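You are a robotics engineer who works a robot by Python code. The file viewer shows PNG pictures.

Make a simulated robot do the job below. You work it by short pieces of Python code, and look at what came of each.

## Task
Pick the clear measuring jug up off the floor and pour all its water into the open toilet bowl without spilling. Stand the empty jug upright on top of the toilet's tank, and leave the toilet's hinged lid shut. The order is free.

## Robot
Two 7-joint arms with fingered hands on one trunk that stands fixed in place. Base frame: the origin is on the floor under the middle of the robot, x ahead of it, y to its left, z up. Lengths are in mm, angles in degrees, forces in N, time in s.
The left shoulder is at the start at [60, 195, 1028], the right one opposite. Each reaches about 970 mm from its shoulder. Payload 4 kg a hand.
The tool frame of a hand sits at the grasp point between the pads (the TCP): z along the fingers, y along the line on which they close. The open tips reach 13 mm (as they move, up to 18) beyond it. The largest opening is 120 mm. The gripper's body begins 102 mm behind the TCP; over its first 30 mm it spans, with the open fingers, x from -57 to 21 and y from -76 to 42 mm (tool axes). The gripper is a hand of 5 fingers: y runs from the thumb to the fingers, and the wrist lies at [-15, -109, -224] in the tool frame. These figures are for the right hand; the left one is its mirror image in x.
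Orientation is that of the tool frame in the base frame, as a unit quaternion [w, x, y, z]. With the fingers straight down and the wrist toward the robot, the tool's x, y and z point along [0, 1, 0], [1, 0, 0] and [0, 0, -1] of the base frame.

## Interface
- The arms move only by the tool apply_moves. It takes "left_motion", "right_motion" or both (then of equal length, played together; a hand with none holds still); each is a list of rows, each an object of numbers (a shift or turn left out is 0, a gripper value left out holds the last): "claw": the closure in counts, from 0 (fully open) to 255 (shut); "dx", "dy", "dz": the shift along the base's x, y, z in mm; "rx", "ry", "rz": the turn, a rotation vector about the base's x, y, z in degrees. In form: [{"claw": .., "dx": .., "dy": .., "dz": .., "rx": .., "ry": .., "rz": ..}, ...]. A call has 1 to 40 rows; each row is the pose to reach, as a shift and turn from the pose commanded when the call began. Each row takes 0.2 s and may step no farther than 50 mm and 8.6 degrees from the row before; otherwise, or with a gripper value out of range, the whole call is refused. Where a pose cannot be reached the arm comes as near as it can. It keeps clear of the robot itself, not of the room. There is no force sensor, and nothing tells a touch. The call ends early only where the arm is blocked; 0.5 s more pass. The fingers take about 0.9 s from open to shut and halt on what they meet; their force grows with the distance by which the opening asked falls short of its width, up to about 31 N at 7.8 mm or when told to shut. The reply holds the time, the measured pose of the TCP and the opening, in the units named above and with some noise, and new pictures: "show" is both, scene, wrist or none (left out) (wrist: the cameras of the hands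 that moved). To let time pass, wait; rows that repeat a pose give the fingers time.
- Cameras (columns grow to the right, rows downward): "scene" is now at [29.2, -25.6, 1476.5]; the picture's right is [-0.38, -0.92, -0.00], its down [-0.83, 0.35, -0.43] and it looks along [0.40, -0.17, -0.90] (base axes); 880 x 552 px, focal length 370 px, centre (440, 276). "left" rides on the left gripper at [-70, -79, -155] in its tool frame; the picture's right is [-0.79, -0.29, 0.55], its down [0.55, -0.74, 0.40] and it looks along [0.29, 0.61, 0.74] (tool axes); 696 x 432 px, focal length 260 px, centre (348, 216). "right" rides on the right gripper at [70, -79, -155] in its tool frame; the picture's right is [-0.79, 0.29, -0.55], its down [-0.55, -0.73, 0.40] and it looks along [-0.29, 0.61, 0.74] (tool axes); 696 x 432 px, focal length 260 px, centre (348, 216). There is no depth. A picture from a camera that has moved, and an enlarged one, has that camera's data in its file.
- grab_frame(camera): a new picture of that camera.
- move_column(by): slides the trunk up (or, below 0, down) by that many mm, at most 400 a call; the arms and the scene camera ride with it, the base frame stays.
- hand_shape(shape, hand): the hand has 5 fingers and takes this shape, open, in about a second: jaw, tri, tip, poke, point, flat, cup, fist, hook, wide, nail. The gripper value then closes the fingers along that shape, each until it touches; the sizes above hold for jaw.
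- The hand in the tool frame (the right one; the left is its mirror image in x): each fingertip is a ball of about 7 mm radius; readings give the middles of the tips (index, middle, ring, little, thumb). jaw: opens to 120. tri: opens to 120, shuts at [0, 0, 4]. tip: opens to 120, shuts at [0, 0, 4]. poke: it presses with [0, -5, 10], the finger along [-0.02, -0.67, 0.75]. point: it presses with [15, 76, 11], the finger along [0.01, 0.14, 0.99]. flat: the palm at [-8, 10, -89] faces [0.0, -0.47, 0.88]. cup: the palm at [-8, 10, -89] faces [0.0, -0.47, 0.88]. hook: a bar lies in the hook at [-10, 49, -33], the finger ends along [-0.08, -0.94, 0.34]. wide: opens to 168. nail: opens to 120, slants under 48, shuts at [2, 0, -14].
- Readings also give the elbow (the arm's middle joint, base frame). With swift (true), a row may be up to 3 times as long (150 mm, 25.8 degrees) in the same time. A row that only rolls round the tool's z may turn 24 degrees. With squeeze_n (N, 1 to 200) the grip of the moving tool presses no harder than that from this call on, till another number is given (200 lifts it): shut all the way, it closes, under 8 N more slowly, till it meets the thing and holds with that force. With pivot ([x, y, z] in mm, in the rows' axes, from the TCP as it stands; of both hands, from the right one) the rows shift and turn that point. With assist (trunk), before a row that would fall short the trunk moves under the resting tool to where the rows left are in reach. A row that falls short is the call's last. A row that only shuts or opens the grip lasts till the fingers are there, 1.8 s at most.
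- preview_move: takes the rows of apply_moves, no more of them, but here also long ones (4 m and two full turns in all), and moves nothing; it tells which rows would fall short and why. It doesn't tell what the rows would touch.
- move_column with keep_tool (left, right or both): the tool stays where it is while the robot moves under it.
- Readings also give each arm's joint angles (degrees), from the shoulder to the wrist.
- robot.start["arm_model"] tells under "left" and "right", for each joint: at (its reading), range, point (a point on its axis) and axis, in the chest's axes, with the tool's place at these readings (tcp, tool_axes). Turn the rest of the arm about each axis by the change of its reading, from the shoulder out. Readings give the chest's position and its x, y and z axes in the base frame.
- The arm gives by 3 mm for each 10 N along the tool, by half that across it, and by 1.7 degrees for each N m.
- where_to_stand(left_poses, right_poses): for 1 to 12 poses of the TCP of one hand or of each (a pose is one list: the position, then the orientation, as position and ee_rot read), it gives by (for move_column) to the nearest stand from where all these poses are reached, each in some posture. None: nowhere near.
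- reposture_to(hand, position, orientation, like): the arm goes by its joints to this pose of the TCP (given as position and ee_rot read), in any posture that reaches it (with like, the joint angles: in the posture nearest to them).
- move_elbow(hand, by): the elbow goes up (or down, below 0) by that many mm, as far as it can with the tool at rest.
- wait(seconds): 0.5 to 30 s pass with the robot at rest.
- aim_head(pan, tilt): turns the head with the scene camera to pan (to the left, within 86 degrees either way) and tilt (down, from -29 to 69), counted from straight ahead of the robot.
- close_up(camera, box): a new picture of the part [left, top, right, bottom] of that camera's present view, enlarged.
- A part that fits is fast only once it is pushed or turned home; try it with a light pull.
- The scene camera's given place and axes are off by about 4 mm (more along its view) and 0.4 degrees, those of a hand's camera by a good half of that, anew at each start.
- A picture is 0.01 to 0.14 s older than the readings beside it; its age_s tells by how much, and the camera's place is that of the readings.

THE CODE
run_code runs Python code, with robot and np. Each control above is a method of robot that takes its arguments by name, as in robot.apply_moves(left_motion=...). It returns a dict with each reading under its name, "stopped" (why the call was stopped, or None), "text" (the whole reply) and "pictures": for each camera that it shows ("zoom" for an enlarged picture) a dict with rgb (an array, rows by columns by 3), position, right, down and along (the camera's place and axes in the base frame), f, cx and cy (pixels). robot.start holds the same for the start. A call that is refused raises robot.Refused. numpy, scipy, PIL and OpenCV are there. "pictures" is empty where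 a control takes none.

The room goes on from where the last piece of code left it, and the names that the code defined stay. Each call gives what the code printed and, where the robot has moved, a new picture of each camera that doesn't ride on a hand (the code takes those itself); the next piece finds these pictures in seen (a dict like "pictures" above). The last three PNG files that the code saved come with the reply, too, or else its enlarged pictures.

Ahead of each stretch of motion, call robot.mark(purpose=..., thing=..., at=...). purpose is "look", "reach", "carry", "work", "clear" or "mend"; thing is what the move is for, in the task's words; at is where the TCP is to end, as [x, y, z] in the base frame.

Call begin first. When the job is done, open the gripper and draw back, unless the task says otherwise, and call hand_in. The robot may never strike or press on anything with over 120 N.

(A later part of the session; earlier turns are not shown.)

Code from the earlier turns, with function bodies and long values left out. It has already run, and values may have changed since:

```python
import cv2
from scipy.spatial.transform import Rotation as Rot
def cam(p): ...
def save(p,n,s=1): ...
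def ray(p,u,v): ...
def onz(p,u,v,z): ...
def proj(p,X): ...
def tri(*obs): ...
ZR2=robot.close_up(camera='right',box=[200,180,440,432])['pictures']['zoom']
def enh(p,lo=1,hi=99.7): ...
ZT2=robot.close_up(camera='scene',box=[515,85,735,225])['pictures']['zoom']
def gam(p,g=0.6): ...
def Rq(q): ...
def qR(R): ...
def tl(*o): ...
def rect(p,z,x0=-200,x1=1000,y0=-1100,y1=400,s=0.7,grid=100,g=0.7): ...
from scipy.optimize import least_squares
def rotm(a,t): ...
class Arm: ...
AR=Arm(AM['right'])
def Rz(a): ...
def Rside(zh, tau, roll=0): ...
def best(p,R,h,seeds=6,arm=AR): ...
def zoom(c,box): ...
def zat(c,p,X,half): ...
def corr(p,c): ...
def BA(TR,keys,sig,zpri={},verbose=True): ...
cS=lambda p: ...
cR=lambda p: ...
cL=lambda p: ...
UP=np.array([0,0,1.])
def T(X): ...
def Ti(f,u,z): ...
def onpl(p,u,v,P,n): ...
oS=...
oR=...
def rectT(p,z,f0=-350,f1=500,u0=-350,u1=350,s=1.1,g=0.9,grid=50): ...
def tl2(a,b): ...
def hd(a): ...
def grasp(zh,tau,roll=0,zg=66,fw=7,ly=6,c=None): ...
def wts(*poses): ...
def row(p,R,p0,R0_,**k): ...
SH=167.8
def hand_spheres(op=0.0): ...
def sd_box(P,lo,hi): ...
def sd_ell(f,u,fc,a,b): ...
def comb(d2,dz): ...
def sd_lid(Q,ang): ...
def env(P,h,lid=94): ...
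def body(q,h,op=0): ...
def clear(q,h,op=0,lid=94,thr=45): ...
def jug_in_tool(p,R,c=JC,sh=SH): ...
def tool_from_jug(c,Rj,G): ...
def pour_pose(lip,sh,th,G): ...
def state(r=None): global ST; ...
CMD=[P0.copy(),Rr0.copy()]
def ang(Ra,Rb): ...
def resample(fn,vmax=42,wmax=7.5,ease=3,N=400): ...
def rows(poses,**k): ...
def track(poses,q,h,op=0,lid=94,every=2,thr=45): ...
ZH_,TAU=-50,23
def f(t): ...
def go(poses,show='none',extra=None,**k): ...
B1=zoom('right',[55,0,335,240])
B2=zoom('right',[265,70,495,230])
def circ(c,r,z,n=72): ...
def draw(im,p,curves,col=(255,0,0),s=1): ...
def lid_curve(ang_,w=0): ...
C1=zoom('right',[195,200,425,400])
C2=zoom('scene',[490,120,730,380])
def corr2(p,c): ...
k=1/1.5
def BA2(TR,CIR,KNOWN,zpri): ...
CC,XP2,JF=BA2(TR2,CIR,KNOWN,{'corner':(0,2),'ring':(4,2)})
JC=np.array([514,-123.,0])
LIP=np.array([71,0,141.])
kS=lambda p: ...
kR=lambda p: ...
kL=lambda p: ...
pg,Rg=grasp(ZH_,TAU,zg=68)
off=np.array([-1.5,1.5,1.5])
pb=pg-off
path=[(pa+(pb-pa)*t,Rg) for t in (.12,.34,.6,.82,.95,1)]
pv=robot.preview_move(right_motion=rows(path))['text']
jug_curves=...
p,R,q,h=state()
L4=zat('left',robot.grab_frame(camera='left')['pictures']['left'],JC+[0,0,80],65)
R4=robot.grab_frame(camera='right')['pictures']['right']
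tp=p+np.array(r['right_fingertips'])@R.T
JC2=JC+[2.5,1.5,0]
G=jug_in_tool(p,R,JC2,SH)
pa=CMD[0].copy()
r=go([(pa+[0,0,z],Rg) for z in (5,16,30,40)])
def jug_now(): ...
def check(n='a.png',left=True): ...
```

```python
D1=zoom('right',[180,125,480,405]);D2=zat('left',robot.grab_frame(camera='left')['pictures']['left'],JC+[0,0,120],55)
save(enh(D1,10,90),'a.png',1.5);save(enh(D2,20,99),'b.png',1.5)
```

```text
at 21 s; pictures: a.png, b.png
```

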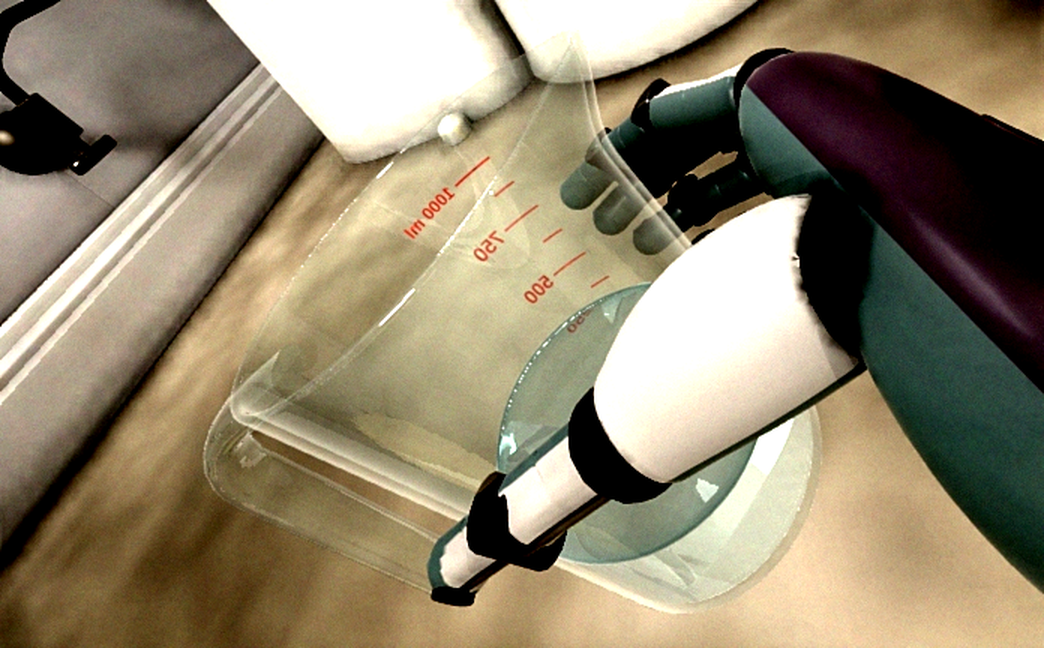

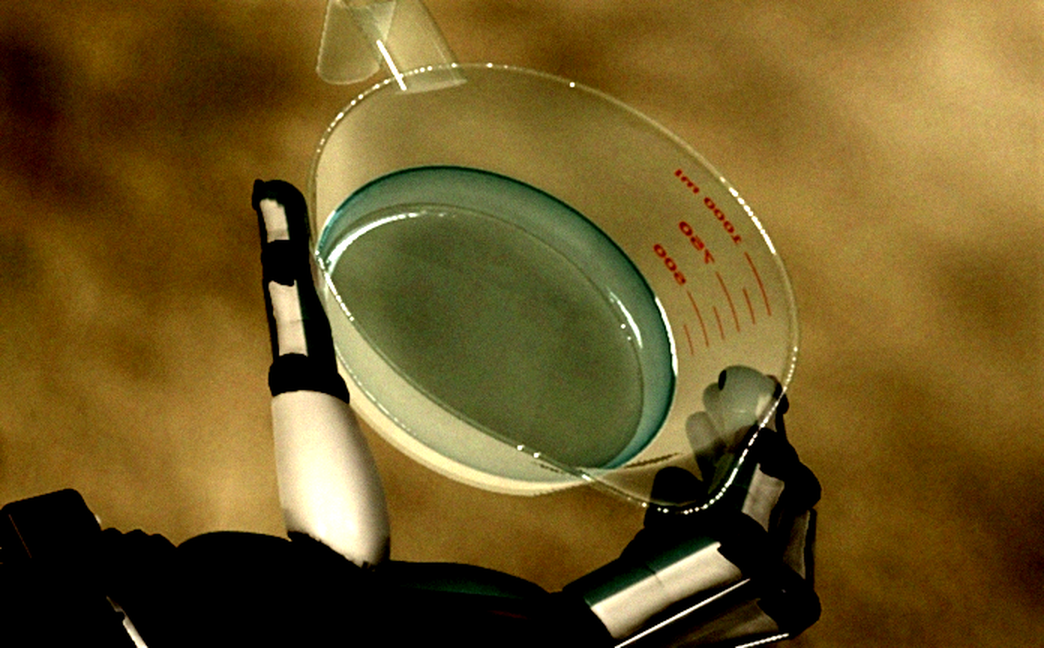

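```python
def cone_hit(p,u,v,c,far=True):
    o,d=ray(p,u,v);ts=np.linspace(50,900,8500);X=o+ts[:,None]*d
    g=np.linalg.norm(X[:,:2]-c[:2],axis=1)-(50+9*X[:,2]/142.5)
    i=np.where(np.diff(np.sign(g))!=0)[0]; return X[i[-1] if far else i[0]]
MK=np.array([Rz(SH).T@(cone_hit(kR(C1),u*k,v*k,JC)-JC) for u,v in((475,135),(517,114),(521,182),(560,163),(565,229),(602,212))]);print(MK)
SP=np.array([70.,0,142])
def fitjug(views,c0,R0_):
    def pose(x): return c0+x[:3],Rot.from_rotvec(np.radians(x[3:])).as_matrix()@R0_
    def res(x):
        c,Rj=pose(x);r=[]
        for v in views:
            p=v['p'];s=v.get('s',k)
            if 'mk' in v:
                for X,uv in zip(MK,v['mk']):
                    if uv is not None: r+=list((proj(p,c+Rj@X)[0]-np.array(uv)*s)/1.5)
            if 'sp' in v: r+=list((proj(p,c+Rj@SP)[0]-np.array(v['sp'])*s)/4)
            for nm,rad,z in(('rim',58.9,142.4),('foot',50.3,2)):
                if nm in v:
                    cv=proj(p,c+circ([0,0],rad,z,720)@Rj.T)
                    for uv in v[nm]: r.append(np.linalg.norm(cv-np.array(uv)*s,axis=1).min()/1.5)
        return np.array(r)
    s=least_squares(res,np.zeros(6),loss='soft_l1',diff_step=None,x_scale=1,jac='3-point');c,Rj=pose(s.x)
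    print('cost',round(s.cost,1),len(s.fun),'c',c,'axis',np.round(Rj[:,2],3).tolist(),'tilt',round(np.degrees(np.arccos(Rj[2,2])),1),'spout hd',round(np.degrees(np.arctan2(Rj[1,0],Rj[0,0])),1))
    return c,Rj
vR=dict(p=kR(D1),mk=[(456,186),(489,157),(505,231),(537,205),(554,275),(585,252)],sp=(573,33),rim=[(385,170),(330,225),(265,320),(232,405),(300,385),(395,305),(440,255)],foot=[(690,612),(740,592),(790,540),(818,470)])
vL=dict(p=kL(D2),mk=[(746,254),(770,317),(716,272),(739,333),(688,293),(707,347)],sp=(685,511),rim=[(490,65),(420,69),(350,105),(318,155),(314,240),(352,318),(430,392),(572,85),(660,125),(732,190),(775,255),(796,345)])
c,Rj=jug_now()
fitjug([vR],c,Rj);c,Rj=fitjug([vR,vL],c,Rj)
p,R,q,h=state();G=(R.T@(c-p),R.T@Rj);print(G[0],np.round(G[1],2).tolist())
S=hand_spheres(0);
tp=(p+np.array(ST['right_fingertips'])@R.T-c)@Rj;print(np.c_[np.hypot(tp[:,0],tp[:,1]),np.degrees(np.arctan2(tp[:,1],tp[:,0])),tp[:,2]])
tp=(p+np.array([[2,-52,-20],[2,-37,-56]])@R.T-c)@Rj;print(np.c_[np.hypot(tp[:,0],tp[:,1]),np.degrees(np.arctan2(tp[:,1],tp[:,0])),tp[:,2]])
print('lowest',(c+circ([0,0],50,0)@Rj.T)[:,2].min())
save(draw(enh(D1,10,90),kR(D1),jug_curves(c,Rj),s=1.5),'a.png')
```

```text
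[[  5.1  57.3 120.7]
 [ 22.   53.2 120.6]
 [  5.2  55.7  94.5]
 [ 21.6  51.6  94.7]
 [  4.9  54.   66.3]
 [ 20.8  50.   66.4]]
cost 3.8 25 c [ 514.4 -113.3   22.9] axis [0.119, -0.19, 0.975] tilt 13.0 spout hd 168.8
cost 28.4 51 c [ 512.6 -113.4   23.6] axis [0.118, -0.184, 0.976] tilt 12.6 spout hd 169.1
[-82.5  -0.1  20. ] [[-0.16, 0.09, 0.98], [0.62, 0.78, 0.03], [-0.76, 0.62, -0.18]]
[[  60.4   52.8   90.3]
 [  60.2   50.2   75.3]
 [  59.8   42.3   59.3]
 [  63.2   26.1   47.2]
 [  63.8 -127.2   81.6]]
[[  59.6 -105.    88.8]
 [  71.4  -72.5   95.8]]
lowest 12.623852792380019
at 21 s; pictures: a.png
```

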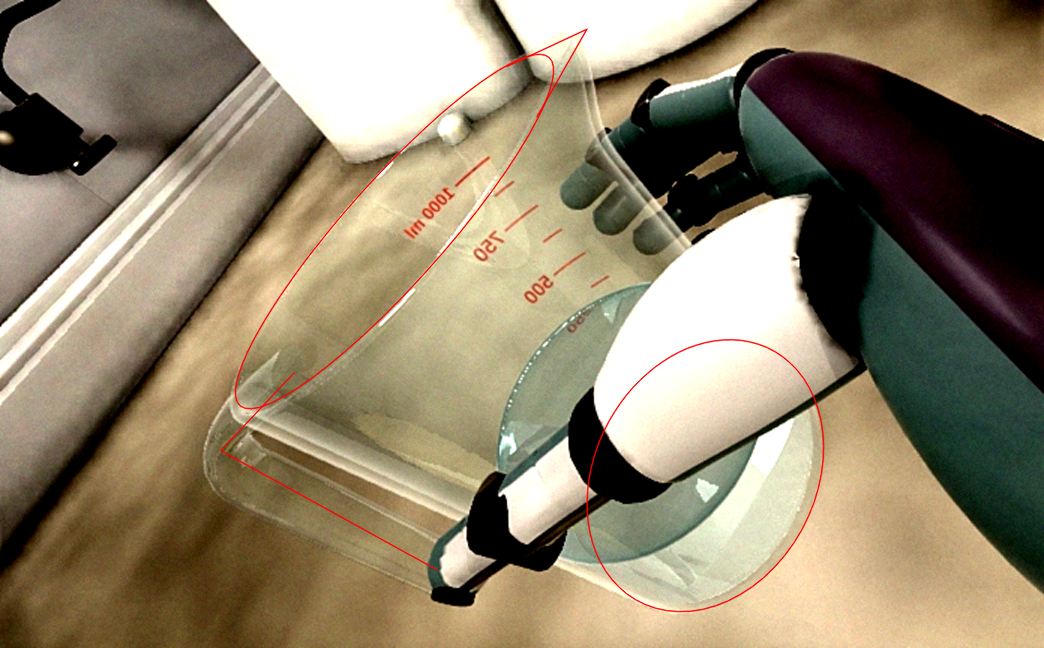

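```python
r=robot.wait(seconds=1.5);state(r);print(r['time_s'],r['right_grip_width'],r['right_fingertips'])
D3=zoom('right',[180,125,480,405])
def redmap(p):
    a=p['rgb'].astype(np.float32); return cv2.GaussianBlur(a[...,0]-(a[...,1]+a[...,2])/2,(0,0),1)
def shift(a,b,box):
    l,t,rr,bb=box;m=cv2.matchTemplate(redmap(b),redmap(a)[t:bb,l:rr],cv2.TM_CCOEFF_NORMED);_,s,_,loc=cv2.minMaxLoc(m)
    x,y=loc; dx=(m[y,x-1]-m[y,x+1])/(2*(m[y,x-1]+m[y,x+1]-2*m[y,x]));dy=(m[y-1,x]-m[y+1,x])/(2*(m[y-1,x]+m[y+1,x]-2*m[y,x]))
    return round(float(x+dx-l),2),round(float(y+dy-t),2),round(s,2)
BOX=(265,98,410,208)
print(shift(D1,D3,BOX));save(enh(D3,10,90),'a.png',1.5)
```

```text
22.4 107.1 [[4.8, 61.5, 4.7], [-11.0, 60.9, 5.2], [-28.2, 59.6, 0.2], [-42.8, 58.4, -14.9], [0.6, -59.3, 3.4]]
(0.04, 0.32, 0.98)
at 22 s; pictures: scene, a.png
```

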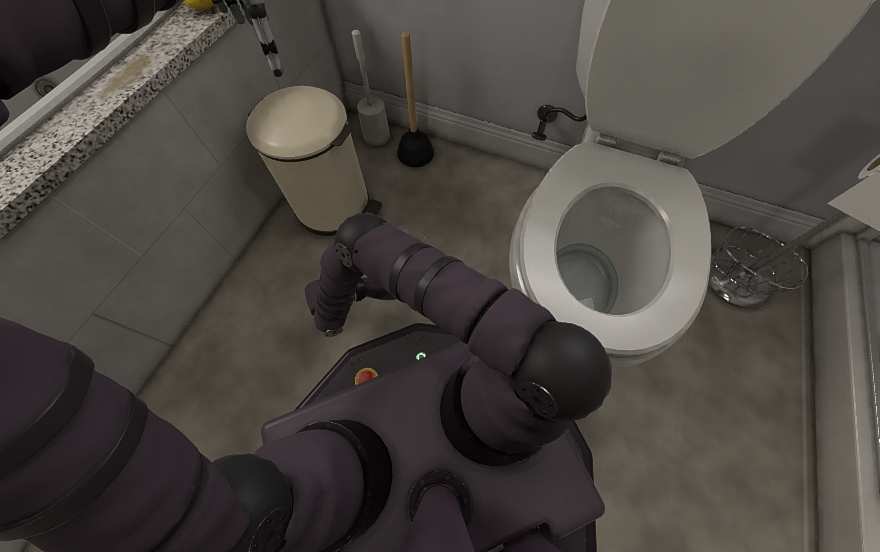

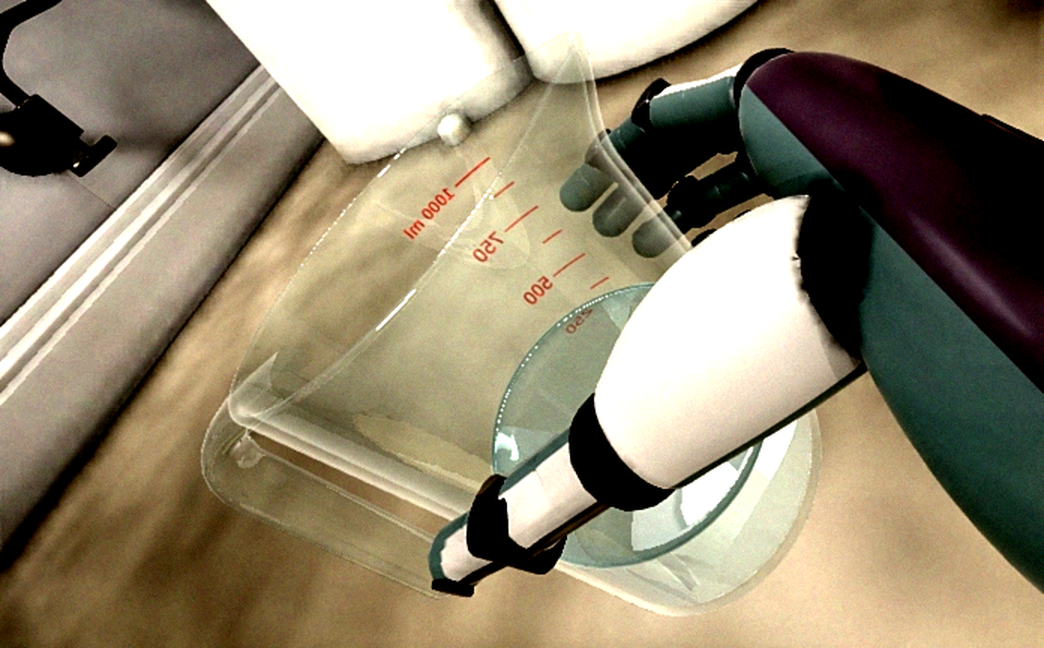

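```python
r=robot.move_column(by=400);p,R,q,h=state(r);CMD[0]=CMD[0]+[0,0,400];print(r['time_s'],p,CMD[0],q,h,r['right_grip_width'],r['right_fingertips'],r['stopped'])
D4=zoom('right',[180,125,480,405])
print(shift(D3,D4,BOX));c,Rj=jug_now();save(draw(enh(D4,5,99),kR(D4),jug_curves(c,Rj),s=1.5),'a.png')
```

```text
27.8 [ 522.6 -124.7  507.4] [ 524.6 -126.   506.5] [ -21.6  104.3    1.7   75.   -69.4   93.6 -104.8] -49.60000000000002 107.5 [[4.7, 60.7, 5.4], [-11.3, 61.0, 5.6], [-28.1, 59.7, 0.9], [-42.8, 58.4, -14.9], [0.6, -59.3, 3.4]] None
(-0.76, 0.2, 0.93)
at 28 s; pictures: scene, a.png
```

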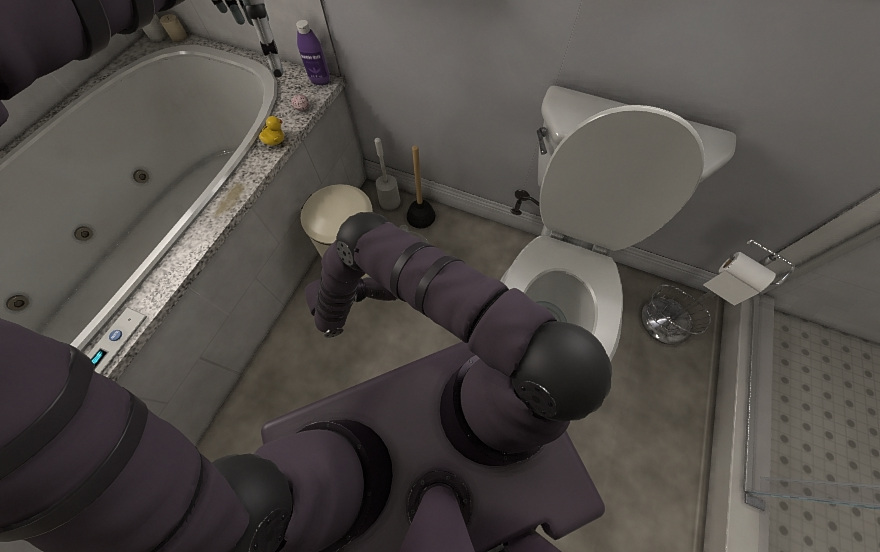

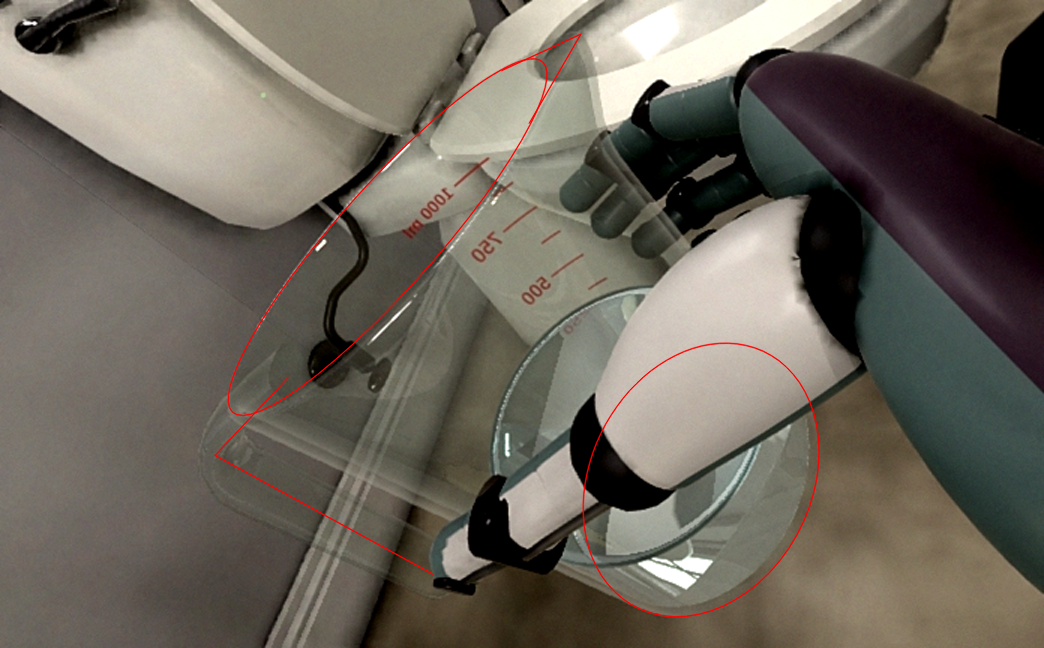

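```python
HC=(XP2['hL']+XP2['hR'])/2
inn=[(420,164),(370,175),(330,220),(309,290),(316,350),(360,408),(440,436),(505,415),(540,355),(547,295),(533,230),(480,180)]
outl=[(360,82),(300,137),(262,215),(247,300),(260,365),(445,503),(520,487),(575,440),(608,370),(617,290),(612,215),(580,138)]
innB=[(x*k,y*k) for x,y in[(273,410),(300,370),(380,305),(480,240),(580,197),(660,180),(715,186),(737,210),(720,255)]]
for z in (405,415,425):
    A=T(np.array([onz(kS(C2),u,v,z) for u,v in inn]));B=T(np.array([onz(kR(B2),u,v,z) for u,v in innB]))
    def fe(P):
        s=least_squares(lambda x:sd_ell(P[:,0],P[:,1]-x[1],x[0],x[2],x[3]),[258,0,150,108]);return s.x,round(s.cost,1)
    print(z,fe(A),fe(np.r_[A,B]))
print(T(np.array([onz(kS(C2),u,v,415) for u,v in outl])))
c,Rj=jug_now();print(c,np.round(Rj[:,2],3))
h=state()[3]
for sh in (160,148,137):
    q=np.array([0,70,0,100,-70,70,-100.]);print('sh',sh)
    for th,z in((0,610),(45,560),(60,535),(90,520),(108,515)):
        p,R=pour_pose(Ti(215,0,z),sh,th,G);q,e,ea=AR.ik(p,R,q,h,ctr=.1);print('  ',th,q,round(e),round(ea),clear(q,h,thr=70))
```

```text
405 (array([261.3,  -2.1, 156.4, 114.5]), np.float64(35.4)) (array([262.6,   2.9, 152.7, 110.4]), np.float64(506.4))
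415 (array([268.4,   0.4, 154.1, 112.8]), np.float64(34.3)) (array([270.5,  11. , 148.2, 104.5]), np.float64(1742.9))
425 (array([275.4,   2.9, 151.7, 111.1]), np.float64(33.3)) (array([278.2,  19.3, 143.4, 100.1]), np.float64(3874.7))
[[  37.4  125.4  415. ]
 [ 138.   165.4  415. ]
 [ 249.5  173.3  415. ]
 [ 348.7  157.8  415. ]
 [ 408.9  126.2  415. ]
 [ 470.2  -56.3  415. ]
 [ 431.4 -112.7  415. ]
 [ 369.9 -150.4  415. ]
 [ 289.4 -169.2  415. ]
 [ 199.4 -167.3  415. ]
 [ 111.6 -152.8  415. ]
 [  23.  -109.9  415. ]]
[ 513.5 -114.1  423.7] [ 0.1 -0.2  1. ]
sh 160
   0 [  4.9  90.3 -31.7 117.  -97.6  72.2 -67.9] 0 0 []
   45 [  8.1  99.9 -32.1  99.8 -89.6  82.  -32.8] 0 0 ['bowl:hand37 38', 'chest:upper46 64']
   60 [  9.8 103.5 -32.3  92.6 -86.   85.2 -21.9] 0 0 ['bowl:hand37 15', 'chest:upper46 51']
   90 [ 10.  104.4 -32.5  88.  -78.5  89.5   2.9] 0 0 ['bowl:hand37 15', 'chest:upper46 48']
   108 [  9.1 103.7 -32.6  87.7 -73.3  90.2  19. ] 0 0 ['bowl:hand37 23', 'chest:upper46 51']
sh 148
   0 [  8.   87.5 -27.9 110.6 -86.1  72.1 -77.7] 0 0 []
   45 [ 10.3  99.  -31.   92.2 -79.1  81.  -42.5] 0 0 ['bowl:hand37 40', 'chest:upper46 64']
   60 [ 12.3 103.1 -31.6  84.3 -76.   84.9 -31.7] 0 0 ['bowl:hand37 19', 'chest:upper46 48']
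   90 [ 12.6 104.8 -32.9  78.6 -68.8  90.1  -7.3] 0 0 ['bowl:hand37 19', 'chest:upper46 43']
   108 [ 11.9 104.4 -33.4  78.  -63.9  91.8   8.6] 0 0 ['bowl:hand37 27', 'chest:upper46 45']
sh 137
   0 [ 11.9  85.7 -24.4 103.5 -76.4  74.5 -86. ] 0 0 []
   45 [ 13.4  98.8 -30.   83.9 -70.   82.8 -51.3] 0 0 ['bowl:hand36 42', 'chest:upper46 60']
   60 [ 15.6 103.5 -31.2  75.1 -67.3  87.1 -40.6] 0 0 ['bowl:hand36 20', 'chest:upper46 42']
   90 [ 16.3 106.  -33.6  68.3 -60.7  93.3 -16.5] 0 0 ['bowl:hand36 21', 'chest:upper46 34']
   108 [ 15.8 105.7 -34.5  67.3 -55.9  95.7  -0.4] 0 0 ['bowl:hand36 29', 'chest:upper46 35']
at 28 s; pictures: none, as the robot has not moved
```

```python
from scipy.interpolate import CubicSpline,PchipInterpolator
PSH=150
def Ry(a):return rotm(np.array([0,1.,0]),np.radians(a))
def Rx(a):return rotm(np.array([1.,0,0]),np.radians(a))
def jug_cmd(): return CMD[0]+CMD[1]@G[0],CMD[1]@G[1]
c0,Rj0=jug_cmd();eul=Rot.from_matrix(Rj0).as_euler('ZYX',degrees=True);print(eul)
lip0=c0+Rj0@LIP;print(lip0)
PL=Ti(215,-3,0)
ts=[0,.33,.66,1]
lipS=CubicSpline(ts,[lip0,[415,-240,603],[345,-385,605],PL+[0,0,570]],bc_type='natural')
eS=PchipInterpolator(ts,[eul,[163,0,0],[156,12,0],[PSH,40,0]])
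def fj(t):
    Rj=Rot.from_euler('ZYX',eS(t),degrees=True).as_matrix();return tool_from_jug(lipS(t)-Rj@LIP,Rj,G)
carry=resample(fj,vmax=30,wmax=4.5,ease=4);print(len(carry))
def jugclear(p,R,lid=94):
    c=p+R@G[0];Rj=R@G[1];P=np.vstack(jug_curves(c,Rj));D=env(P,state()[3],lid);return {kk:round(d.min()) for kk,d in D.items() if d.min()<80}
track(carry,state()[2],state()[3],thr=50)
print([jugclear(*x) for x in carry[::2]])
zS=PchipInterpolator([40,60,90,108],[570,543,525,518])
ths=[43,47,51,54,56.5,58.5]+list(np.arange(60,84,1.5))+[84,86,88.5,91.5,95,99,103,106,108]
pour=[pour_pose(PL+[0,0,float(zS(t))],PSH,t,G) for t in ths];print(len(pour))
print(robot.preview_move(right_motion=rows(carry+pour[3::4]+pour[-1:]))['text'])
```

```text
[169.1  -8.6  -9.2]
[ 463.  -128.1  570.9]
22
0 [ 523.  -131.2  508.3] [ -22.1  104.4   -0.1   74.9  -68.5   92.6 -105.1] 0 0 []
2 [ 515.2 -156.9  517.1] [ -23.1  103.6   -3.7   78.3  -66.1   91.4 -103.1] 0 0 []
4 [ 500.6 -203.3  532.5] [-23.2 102.1  -8.5  84.  -64.   89.9 -98.7] 0 0 []
6 [ 482.6 -255.2  546.6] [-22.3 100.  -13.   90.7 -63.   86.2 -93. ] 0 0 []
8 [ 462.4 -307.3  556. ] [-20.6  98.1 -17.1  97.  -63.6  81.3 -86.9] 0 0 []
10 [ 441.2 -359.6  561.6] [-18.1  97.4 -21.4 101.3 -65.2  76.9 -80.9] 0 0 []
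12 [ 419.7 -412.   564.3] [-14.6  97.8 -25.8 103.6 -67.6  73.2 -74.1] 0 0 []
14 [ 398.4 -464.   565.7] [-10.   99.3 -30.3 103.4 -70.   70.8 -65.8] 0 0 []
16 [ 380.3 -506.6  567.5] [ -5.2 100.9 -33.8 101.1 -71.9  70.2 -57.4] 0 0 []
18 [ 365.3 -538.4  569.6] [ -0.5 101.9 -36.1  98.4 -73.4  70.8 -50.4] 0 0 []
20 [ 357.1 -554.5  571. ] [  2.6 101.8 -36.6  96.8 -74.8  72.1 -46.4] 0 0 []
21 [ 355.4 -557.6  571.3] [  3.5 101.5 -36.4  96.5 -75.5  72.8 -45.6] 0 0 ['bowl:hand37 49']
[{}, {}, {}, {}, {'bowl': 61}, {'bowl': 52}, {'bowl': 51}, {'bowl': 50, 'lid': 74}, {'bowl': 50, 'lid': 56}, {'bowl': 53, 'lid': 45}, {'bowl': 55, 'lid': 41}]
31
every row is in reach
right fingertips at the last pose, as now bent (base frame): [[283.0, -574.0, 568.0], [297.0, -581.0, 571.0], [314.0, -585.0, 571.0], [334.0, -581.0, 562.0], [318.0, -484.0, 641.0]]
at 28 s; pictures: scene
```

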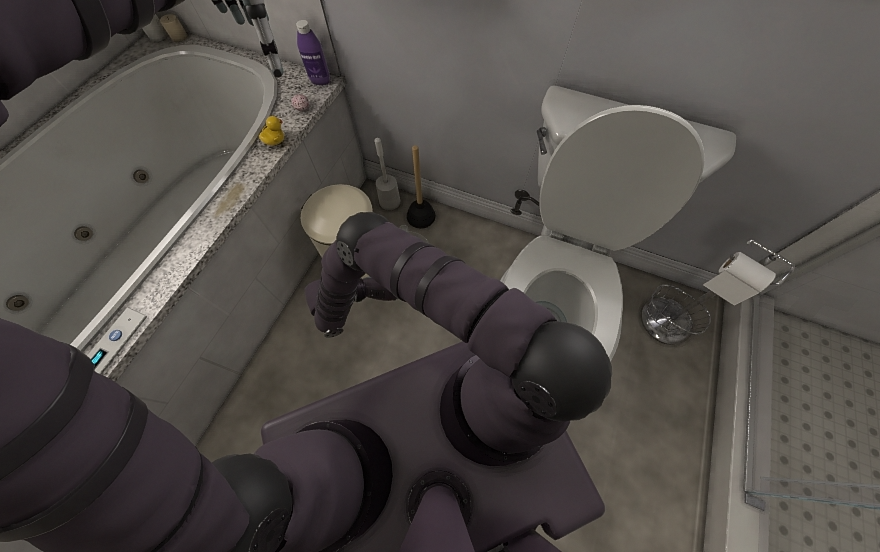

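```python
PL=Ti(222,-3,0)
lipS=CubicSpline(ts,[lip0,[413,-238,603],[341,-382,605],PL+[0,0,570]],bc_type='natural')
carry=resample(fj,vmax=30,wmax=4.5,ease=4)
robot.mark(purpose='carry',thing='clear measuring jug',at=[float(a) for a in carry[-1][0]])
r=go(carry);print(r['right_fingertips'],r['right_elbow'])
D5=zoom('right',[180,125,480,405]);print(shift(D4,D5,BOX))
R6=robot.grab_frame(camera='right')['pictures']['right'];c,Rj=jug_now();lip=c+Rj@LIP;print('lip',T(lip))
a_=np.linspace(0,2*np.pi,80)
opening=np.array([Ti(260+150*np.cos(t),107*np.sin(t),403) for t in a_])
save(draw(enh(R6),kR(R6),jug_curves(c,Rj)+[opening,np.array([lip,[lip[0],lip[1],403]])],s=1.5),'a.png')
```

```text
t 32.7 p [ 348.5 -550.6  572.2] err [-2.   2.   0.9] 0.3 q [  2.6 100.9 -35.6  99.1 -75.5  72.9 -43.9] h -51.1 w 107.7
[[4.7, 60.7, 5.4], [-11.9, 61.4, 6.3], [-28.0, 60.0, 1.1], [-42.8, 58.4, -14.9], [0.6, -59.3, 3.4]] [400.7, -193.1, 873.4]
(0.79, 2.7, 0.88)
lip [224.9  -3.  571.4]
at 33 s; pictures: scene, a.png
```

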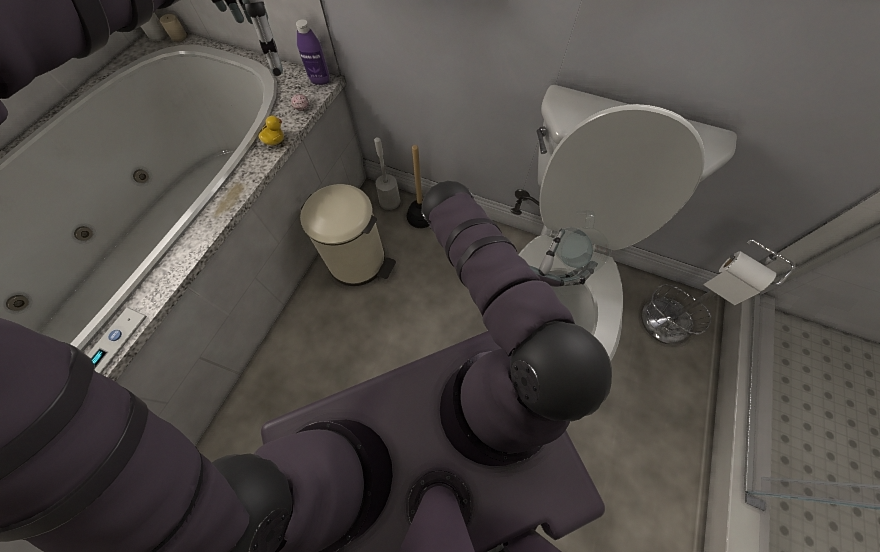

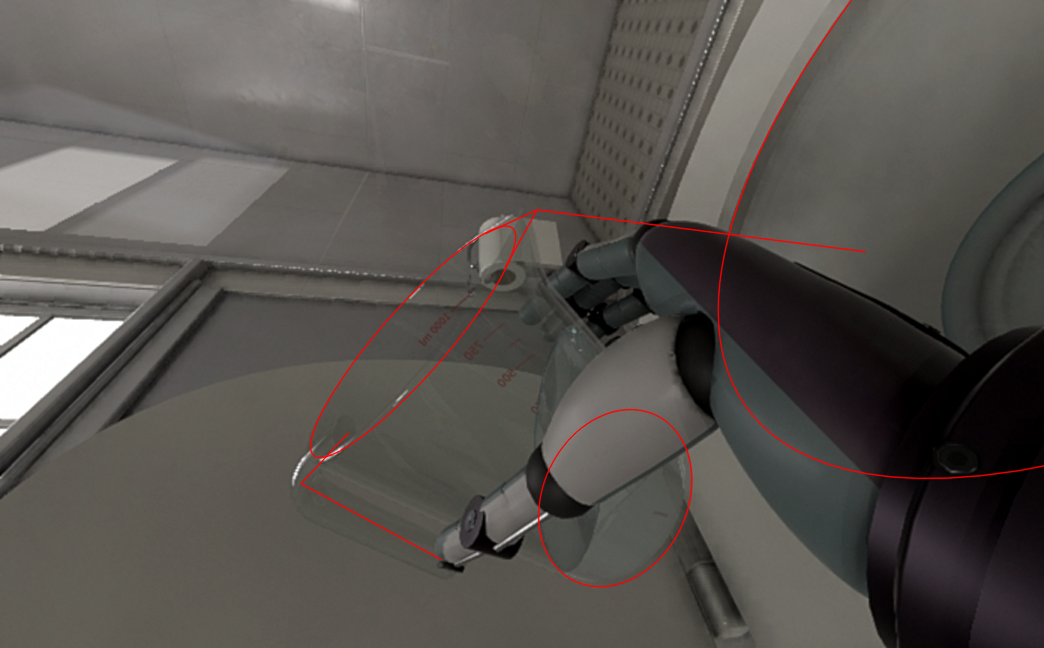

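```python
ths=[41.5,44.5,48,51.5,54.5,57]+list(np.arange(59,86,2))+[87.5,90.5,94,98,102,105.5,108]
pour=[pour_pose(PL+[0,0,float(zS(t))],PSH,t,G) for t in ths];print(len(pour))
robot.mark(purpose='work',thing='water from the jug into the toilet bowl',at=[float(a) for a in pour[-1][0]])
r=go(pour);print(r['right_fingertips'],r['right_elbow'])
D6=zoom('right',[180,125,480,405]);print(shift(D4,D6,BOX))
R7=robot.grab_frame(camera='right')['pictures']['right']
save(enh(R7),'a.png',1.5);save(enh(D6),'b.png',1.5)
```

```text
27
t 38.5 p [ 298.7 -521.3  601.4] err [-2.6  2.9  0.4] 0.5 q [  5.7 106.4 -37.6  83.3 -58.7  85.9   9.8] h -51.9 w 107.5
[[6.0, 63.0, 4.6], [-11.4, 61.6, 5.3], [-27.8, 61.5, -0.3], [-42.2, 57.1, -15.1], [-0.2, -56.8, 5.3]] [385.7, -201.0, 839.1]
(35.01, 26.99, 0.7)
at 38 s; pictures: scene, a.png, b.png
```

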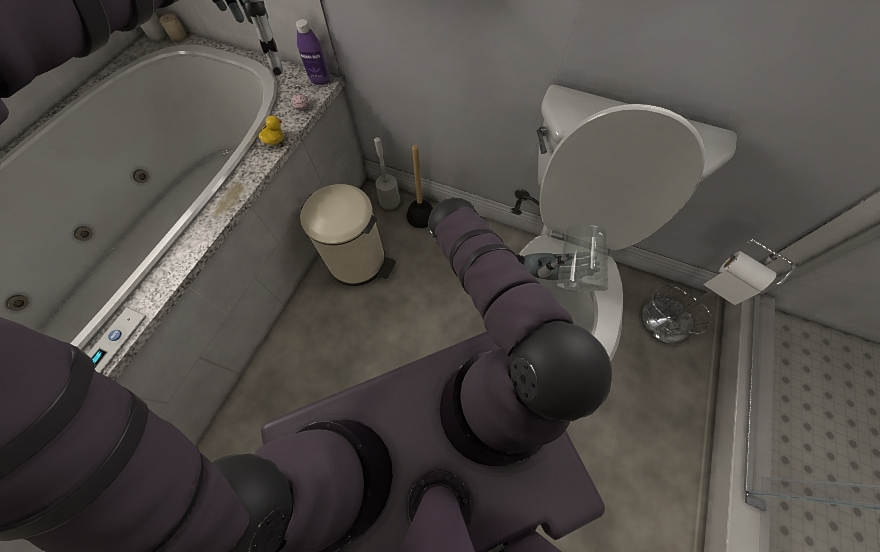

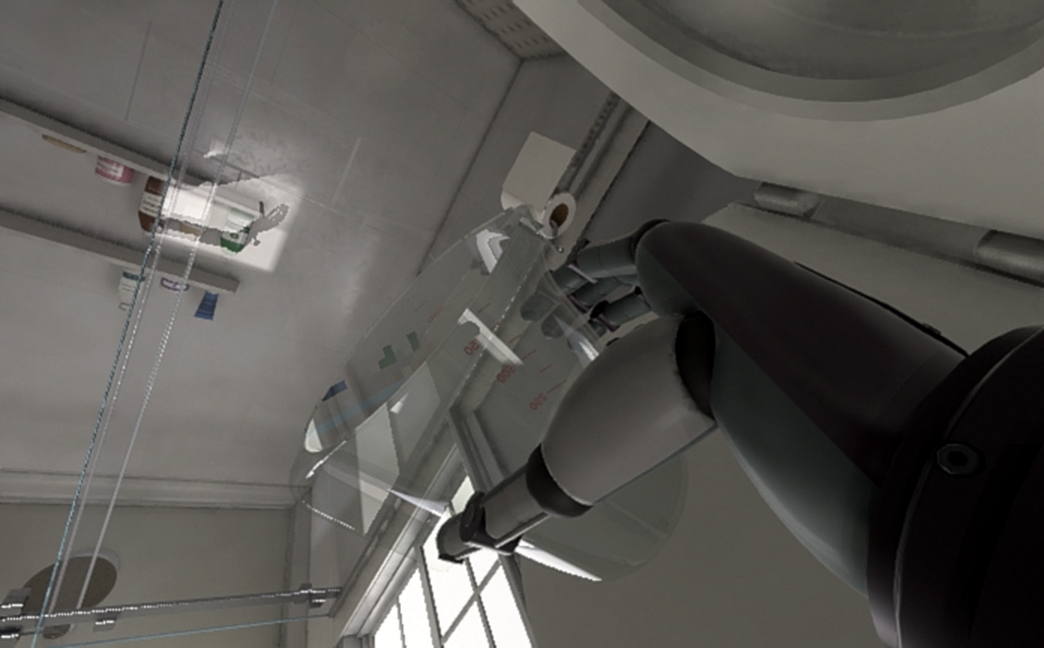

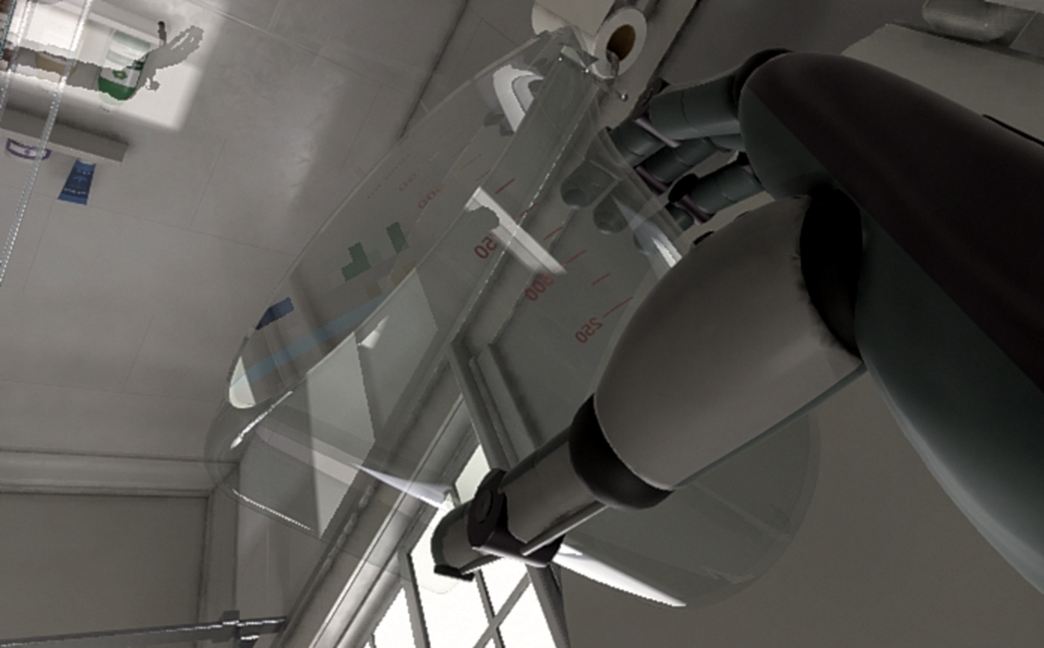

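```python
save(enh(zoom('scene',[530,205,650,310])),'a.png');save(enh(zoom('right',[300,0,520,200])),'b.png')
# tank top height from the side view (camera was near its level) and the two top views
for nm,(u,v) in {'top sil 1':(375,292),'top sil 2':(320,322),'top sil 3':(260,368),'top sil 4':(205,418),'back top':(190,440),'back bot':(232,471)}.items():
    o,d=ray(kR(B1),u*k,v*k);print(nm,[T(o+d*t).tolist() and np.round(T(o+d*t)).tolist() for t in (650,720,790)])
for z in (720,735): save(np.hstack([rectT(kR(ZR2),z,f1=50),rectT(kS(ZT2),z,f1=50)]),'c.png')
```

```text
top sil 1 [[-24.0, 173.0, 728.0], [-80.0, 132.0, 734.0], [-137.0, 92.0, 740.0]]
top sil 2 [[-45.0, 205.0, 731.0], [-104.0, 168.0, 738.0], [-163.0, 131.0, 745.0]]
top sil 3 [[-68.0, 245.0, 729.0], [-130.0, 213.0, 736.0], [-191.0, 180.0, 742.0]]
top sil 4 [[-88.0, 284.0, 724.0], [-152.0, 256.0, 730.0], [-215.0, 227.0, 736.0]]
back top [[-95.0, 298.0, 719.0], [-159.0, 271.0, 725.0], [-223.0, 244.0, 730.0]]
back bot [[-96.0, 298.0, 694.0], [-161.0, 271.0, 696.0], [-225.0, 244.0, 699.0]]
at 38 s; pictures: a.png, b.png, c.png
```

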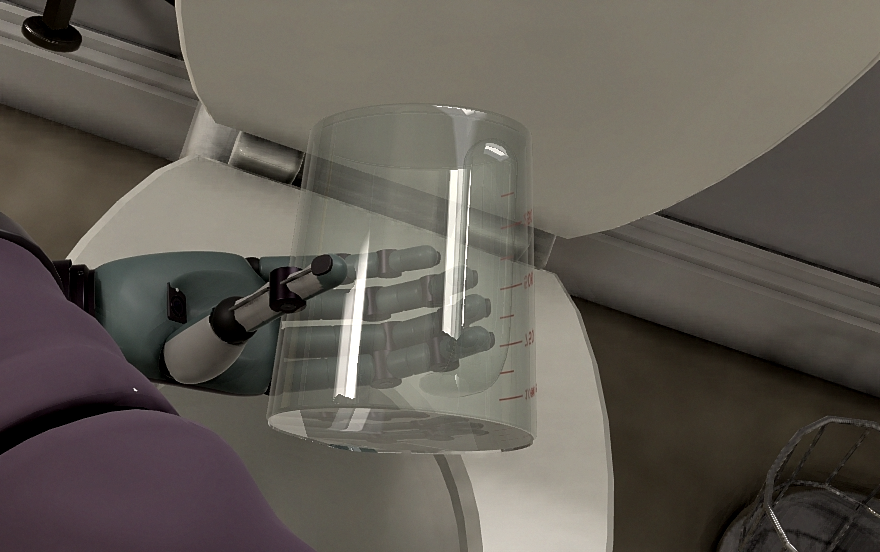

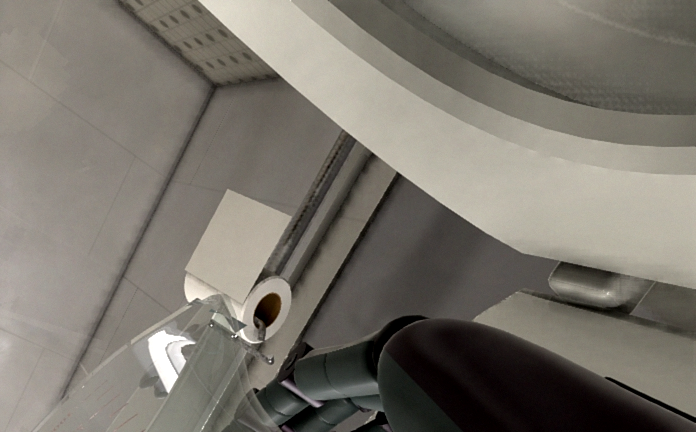

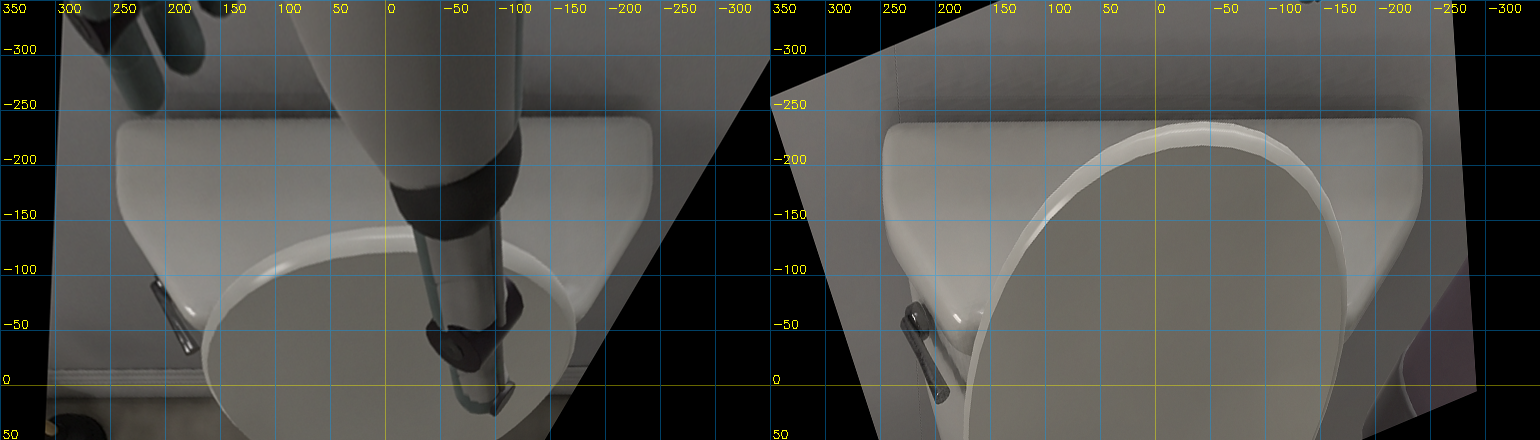

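```python
oB=[(x*k,y*k) for x,y in[(340,2),(305,22),(291,55),(294,100),(312,155),(345,215),(390,278),(450,345),(520,412),(600,470),(680,515),(735,533),(805,412),(795,370),(755,290),(690,200),(610,122),(520,48),(440,4)]]
U=hd(44.9);F=hd(134.9)
def lidres(x):
    b=np.radians(x[0]);e=np.cos(b)*F+np.sin(b)*UP;n=-np.sin(b)*F+np.cos(b)*UP;P=HC+n*x[1];r=[]
    for p,o in((kS(ZT2),oS),(kR(ZR2),oR),(kR(B1),oB)):
        Q=np.array([onpl(p,u,v,P,n)-HC for u,v in o]);E=Q@e;Uu=Q@U-x[2]
        d=np.where(E>x[3],sd_ell(E,Uu,x[3],x[4],x[5]),sd_ell(E,Uu,x[3],x[6],x[5]));r+=list(d[E>60])+[0]*int((E<=60).sum())
    return np.array(r)
s=least_squares(lidres,[94,0,0,260,212,172,330],loss='soft_l1',f_scale=2);print(s.x,np.round(s.fun))
LX=s.x
def sd_lid(Q,ang):
    a=np.radians(ang); f=Q[:,0];z=Q[:,2]-HC[2]
    e=f*np.cos(a)+z*np.sin(a); w=-f*np.sin(a)+z*np.cos(a)-LX[1]
    d2=np.where(e>LX[3],sd_ell(e,Q[:,1]-LX[2],LX[3],LX[4]+3,LX[5]+3),np.maximum(sd_ell(e,Q[:,1]-LX[2],LX[3],LX[6],LX[5]+3),-e))
    return comb(d2,np.abs(w-7)-7)
TZ=737
def env(P,h,lid=None):
    lid=LX[0] if lid in (None,94) else lid
    Q=T(P); D={}
    D['bowl']=comb(np.minimum(sd_ell(Q[:,0],Q[:,1],255,232,186),sd_box(Q[:,:2],np.array([-60,-125]),np.array([200,125]))),Q[:,2]-405)
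    D['tank']=comb(np.maximum(sd_box(Q[:,:2],np.array([-243,-245]),np.array([-50,245])),(Q[:,0]+155)*.5+(np.abs(Q[:,1])-243)*.866),Q[:,2]-TZ)
    D['wall']=Q[:,0]+265
    D['lid']=sd_lid(Q,lid)
    D['chest']=sd_box(P,np.array([-120,-225,650+h]),np.array([175,225,872+h]))
    return D
h=state()[3]
for f_,u_ in((-152,140),(-155,120)):
  for sh in (175,165,155,145):
    p,R=tool_from_jug(Ti(f_,u_,TZ),Rz(sh),G);q,e,ea=AR.ik(p,R,[-5,60,-10,60,-70,60,-90],h,ctr=.1)
    print(f_,u_,sh,q,round(e),clear(q,h,0),clear(q,h,.6),jugclear(p,R))
```

```text
[ 93.1   2.   -1.7 263.7 213.  173.  322.9] [ 0.  1. -0.  0.  0.  2.  2.  0. -2. -3. -4. -3. -0.  2.  2. -1.  1.  0.
  1.  1. -0. -0.  1.  3. -1.  2.  3.  1. -3. -4. -6.  0.  0. -2.  1.  1.
 -1. -2. -4. -5. -4.  1.  0.  0. 15. 10. -4. -0.  3.  0.  0.  0.]
-152 140 175 [   2.5   56.2  -43.3   98.7 -116.3   56.2 -110.4] 0 ['tank:hand23 38', 'lid:hand31 -13'] ['tank:hand24 41', 'lid:hand31 -13'] {'tank': 0, 'wall': 40, 'lid': 61}
-152 140 165 [   4.2   58.9  -36.8   91.  -100.5   63.1 -121.9] 0 ['tank:hand23 38', 'lid:hand31 -15'] ['tank:hand24 41', 'lid:hand31 -15'] {'tank': 0, 'wall': 31, 'lid': 57}
-152 140 155 [   7.1   63.   -30.7   79.6  -88.5   72.2 -131.7] 0 ['tank:hand23 38', 'lid:hand20 -3'] ['tank:hand24 41', 'lid:hand20 -3'] {'tank': 0, 'wall': 24, 'lid': 57}
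-152 140 145 [  10.7   69.3  -25.8   63.6  -79.7   82.6 -140.8] 0 ['tank:hand23 38', 'lid:hand20 5'] ['tank:hand24 41', 'lid:hand21 0'] {'tank': 0, 'wall': 19, 'lid': 59}
-155 120 175 [   3.9   55.4  -44.3   99.2 -118.9   55.2 -108.7] 0 ['tank:hand23 38', 'lid:hand32 -23'] ['tank:hand24 41', 'lid:hand32 -23'] {'tank': 0, 'wall': 37, 'lid': 61}
-155 120 165 [   5.3   58.1  -38.    92.  -102.5   61.7 -120.4] 0 ['tank:hand23 38', 'lid:hand31 -12'] ['tank:hand24 41', 'lid:hand31 -12'] {'tank': 0, 'wall': 28, 'lid': 55}
-155 120 155 [   8.    62.   -31.7   81.2  -89.8   70.5 -130.5] 0 ['tank:hand23 38', 'lid:hand31 -10'] ['tank:hand24 41', 'lid:hand31 -10'] {'tank': 0, 'wall': 21, 'lid': 53}
-155 120 145 [  11.6   68.   -26.6   65.9  -80.5   80.7 -139.7] 0 ['tank:hand23 38', 'lid:hand20 1'] ['tank:hand24 41', 'lid:hand20 1'] {'tank': 0, 'wall': 16, 'lid': 53}
at 38 s; pictures: none, as the robot has not moved
```

```python
def hand_clear(p,R,op,lid=94):
    S=hand_spheres(op);D=env(p+S[:,:3]@R.T,h,lid);return {kk:round((d-S[:,3]).min()) for kk,d in D.items() if kk in('lid','wall','tank')}
res_=[]
for f_ in (-145,-155,-165):
  for u_ in (170,155,-100,-125,-150):
    edge=-max(sd_box(np.array([[f_,u_]]),np.array([-241,-243]),np.array([-52,243]))[0],(f_+155)*.5+(abs(u_)-243)*.866)-50
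    for sh in (range(135,181,10) if u_>0 else range(215,276,10)):
        p,R=tool_from_jug(Ti(f_,u_,TZ),Rz(sh),G);a=hand_clear(p,R,0);b=hand_clear(p,R,.6);j=jugclear(p,R)
        m=min(a['lid'],a['wall'],b['lid'],b['wall'],j.get('wall',80),j.get('lid',80))
        w=np.linalg.norm(p+R@[-15,-109,-224]-[59,-194,977])
        res_.append((m,f_,u_,sh,round(edge),round(w),b,j))
for side in (1,-1):
    for x in sorted([x for x in res_ if x[2]*side>0 and x[5]<700],key=lambda x:-x[0])[:10]:print(x)
```

```text
(13, -165, 170, 165, 18, 619, {'tank': 41, 'wall': 92, 'lid': 13}, {'tank': 0, 'wall': 18, 'lid': 79})
(11, -165, 170, 155, 18, 657, {'tank': 41, 'wall': 77, 'lid': 16}, {'tank': 0, 'wall': 11, 'lid': 80})
(11, -165, 155, 155, 26, 651, {'tank': 41, 'wall': 77, 'lid': 12}, {'tank': 0, 'wall': 11, 'lid': 73})
(6, -155, 170, 145, 13, 691, {'tank': 41, 'wall': 73, 'lid': 6}, {'tank': 0, 'wall': 16, 'lid': 71})
(6, -155, 170, 155, 13, 649, {'tank': 41, 'wall': 87, 'lid': 6}, {'tank': 0, 'wall': 21, 'lid': 71})
(6, -165, 170, 145, 18, 699, {'tank': 41, 'wall': 63, 'lid': 16}, {'tank': 0, 'wall': 6})
(6, -165, 155, 145, 26, 693, {'tank': 41, 'wall': 63, 'lid': 14}, {'tank': 0, 'wall': 6, 'lid': 76})
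(4, -155, 155, 145, 26, 684, {'tank': 41, 'wall': 73, 'lid': 4}, {'tank': 0, 'wall': 16, 'lid': 69})
(4, -165, 155, 165, 26, 613, {'tank': 41, 'wall': 92, 'lid': 4}, {'tank': 0, 'wall': 18, 'lid': 73})
(3, -155, 170, 165, 13, 610, {'tank': 41, 'wall': 102, 'lid': 3}, {'tank': 0, 'wall': 28, 'lid': 71})
(36, -155, -150, 225, 31, 633, {'tank': 41, 'wall': 46, 'lid': 36}, {'tank': 0, 'wall': 51, 'lid': 71})
(36, -165, -150, 225, 26, 641, {'tank': 41, 'wall': 36, 'lid': 46}, {'tank': 0, 'wall': 41})
(35, -155, -150, 215, 31, 599, {'tank': 41, 'wall': 56, 'lid': 35}, {'tank': 0, 'wall': 51, 'lid': 71})
(33, -155, -125, 225, 36, 620, {'tank': 41, 'wall': 46, 'lid': 33}, {'tank': 0, 'wall': 51, 'lid': 65})
(32, -165, -125, 225, 26, 628, {'tank': 41, 'wall': 36, 'lid': 32}, {'tank': 0, 'wall': 41, 'lid': 74})
(32, -165, -150, 215, 26, 607, {'tank': 41, 'wall': 46, 'lid': 32}, {'tank': 0, 'wall': 41})
(31, -145, -150, 215, 26, 590, {'tank': 41, 'wall': 66, 'lid': 31}, {'tank': 0, 'wall': 61, 'lid': 61})
(30, -155, -100, 235, 36, 645, {'tank': 41, 'wall': 37, 'lid': 30}, {'tank': 0, 'wall': 51, 'lid': 59})
(30, -155, -125, 235, 36, 658, {'tank': 41, 'wall': 37, 'lid': 30}, {'tank': 0, 'wall': 51, 'lid': 65})
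(30, -155, -150, 235, 31, 671, {'tank': 41, 'wall': 37, 'lid': 30}, {'tank': 0, 'wall': 51, 'lid': 71})
at 38 s; pictures: none, as the robot has not moved
```

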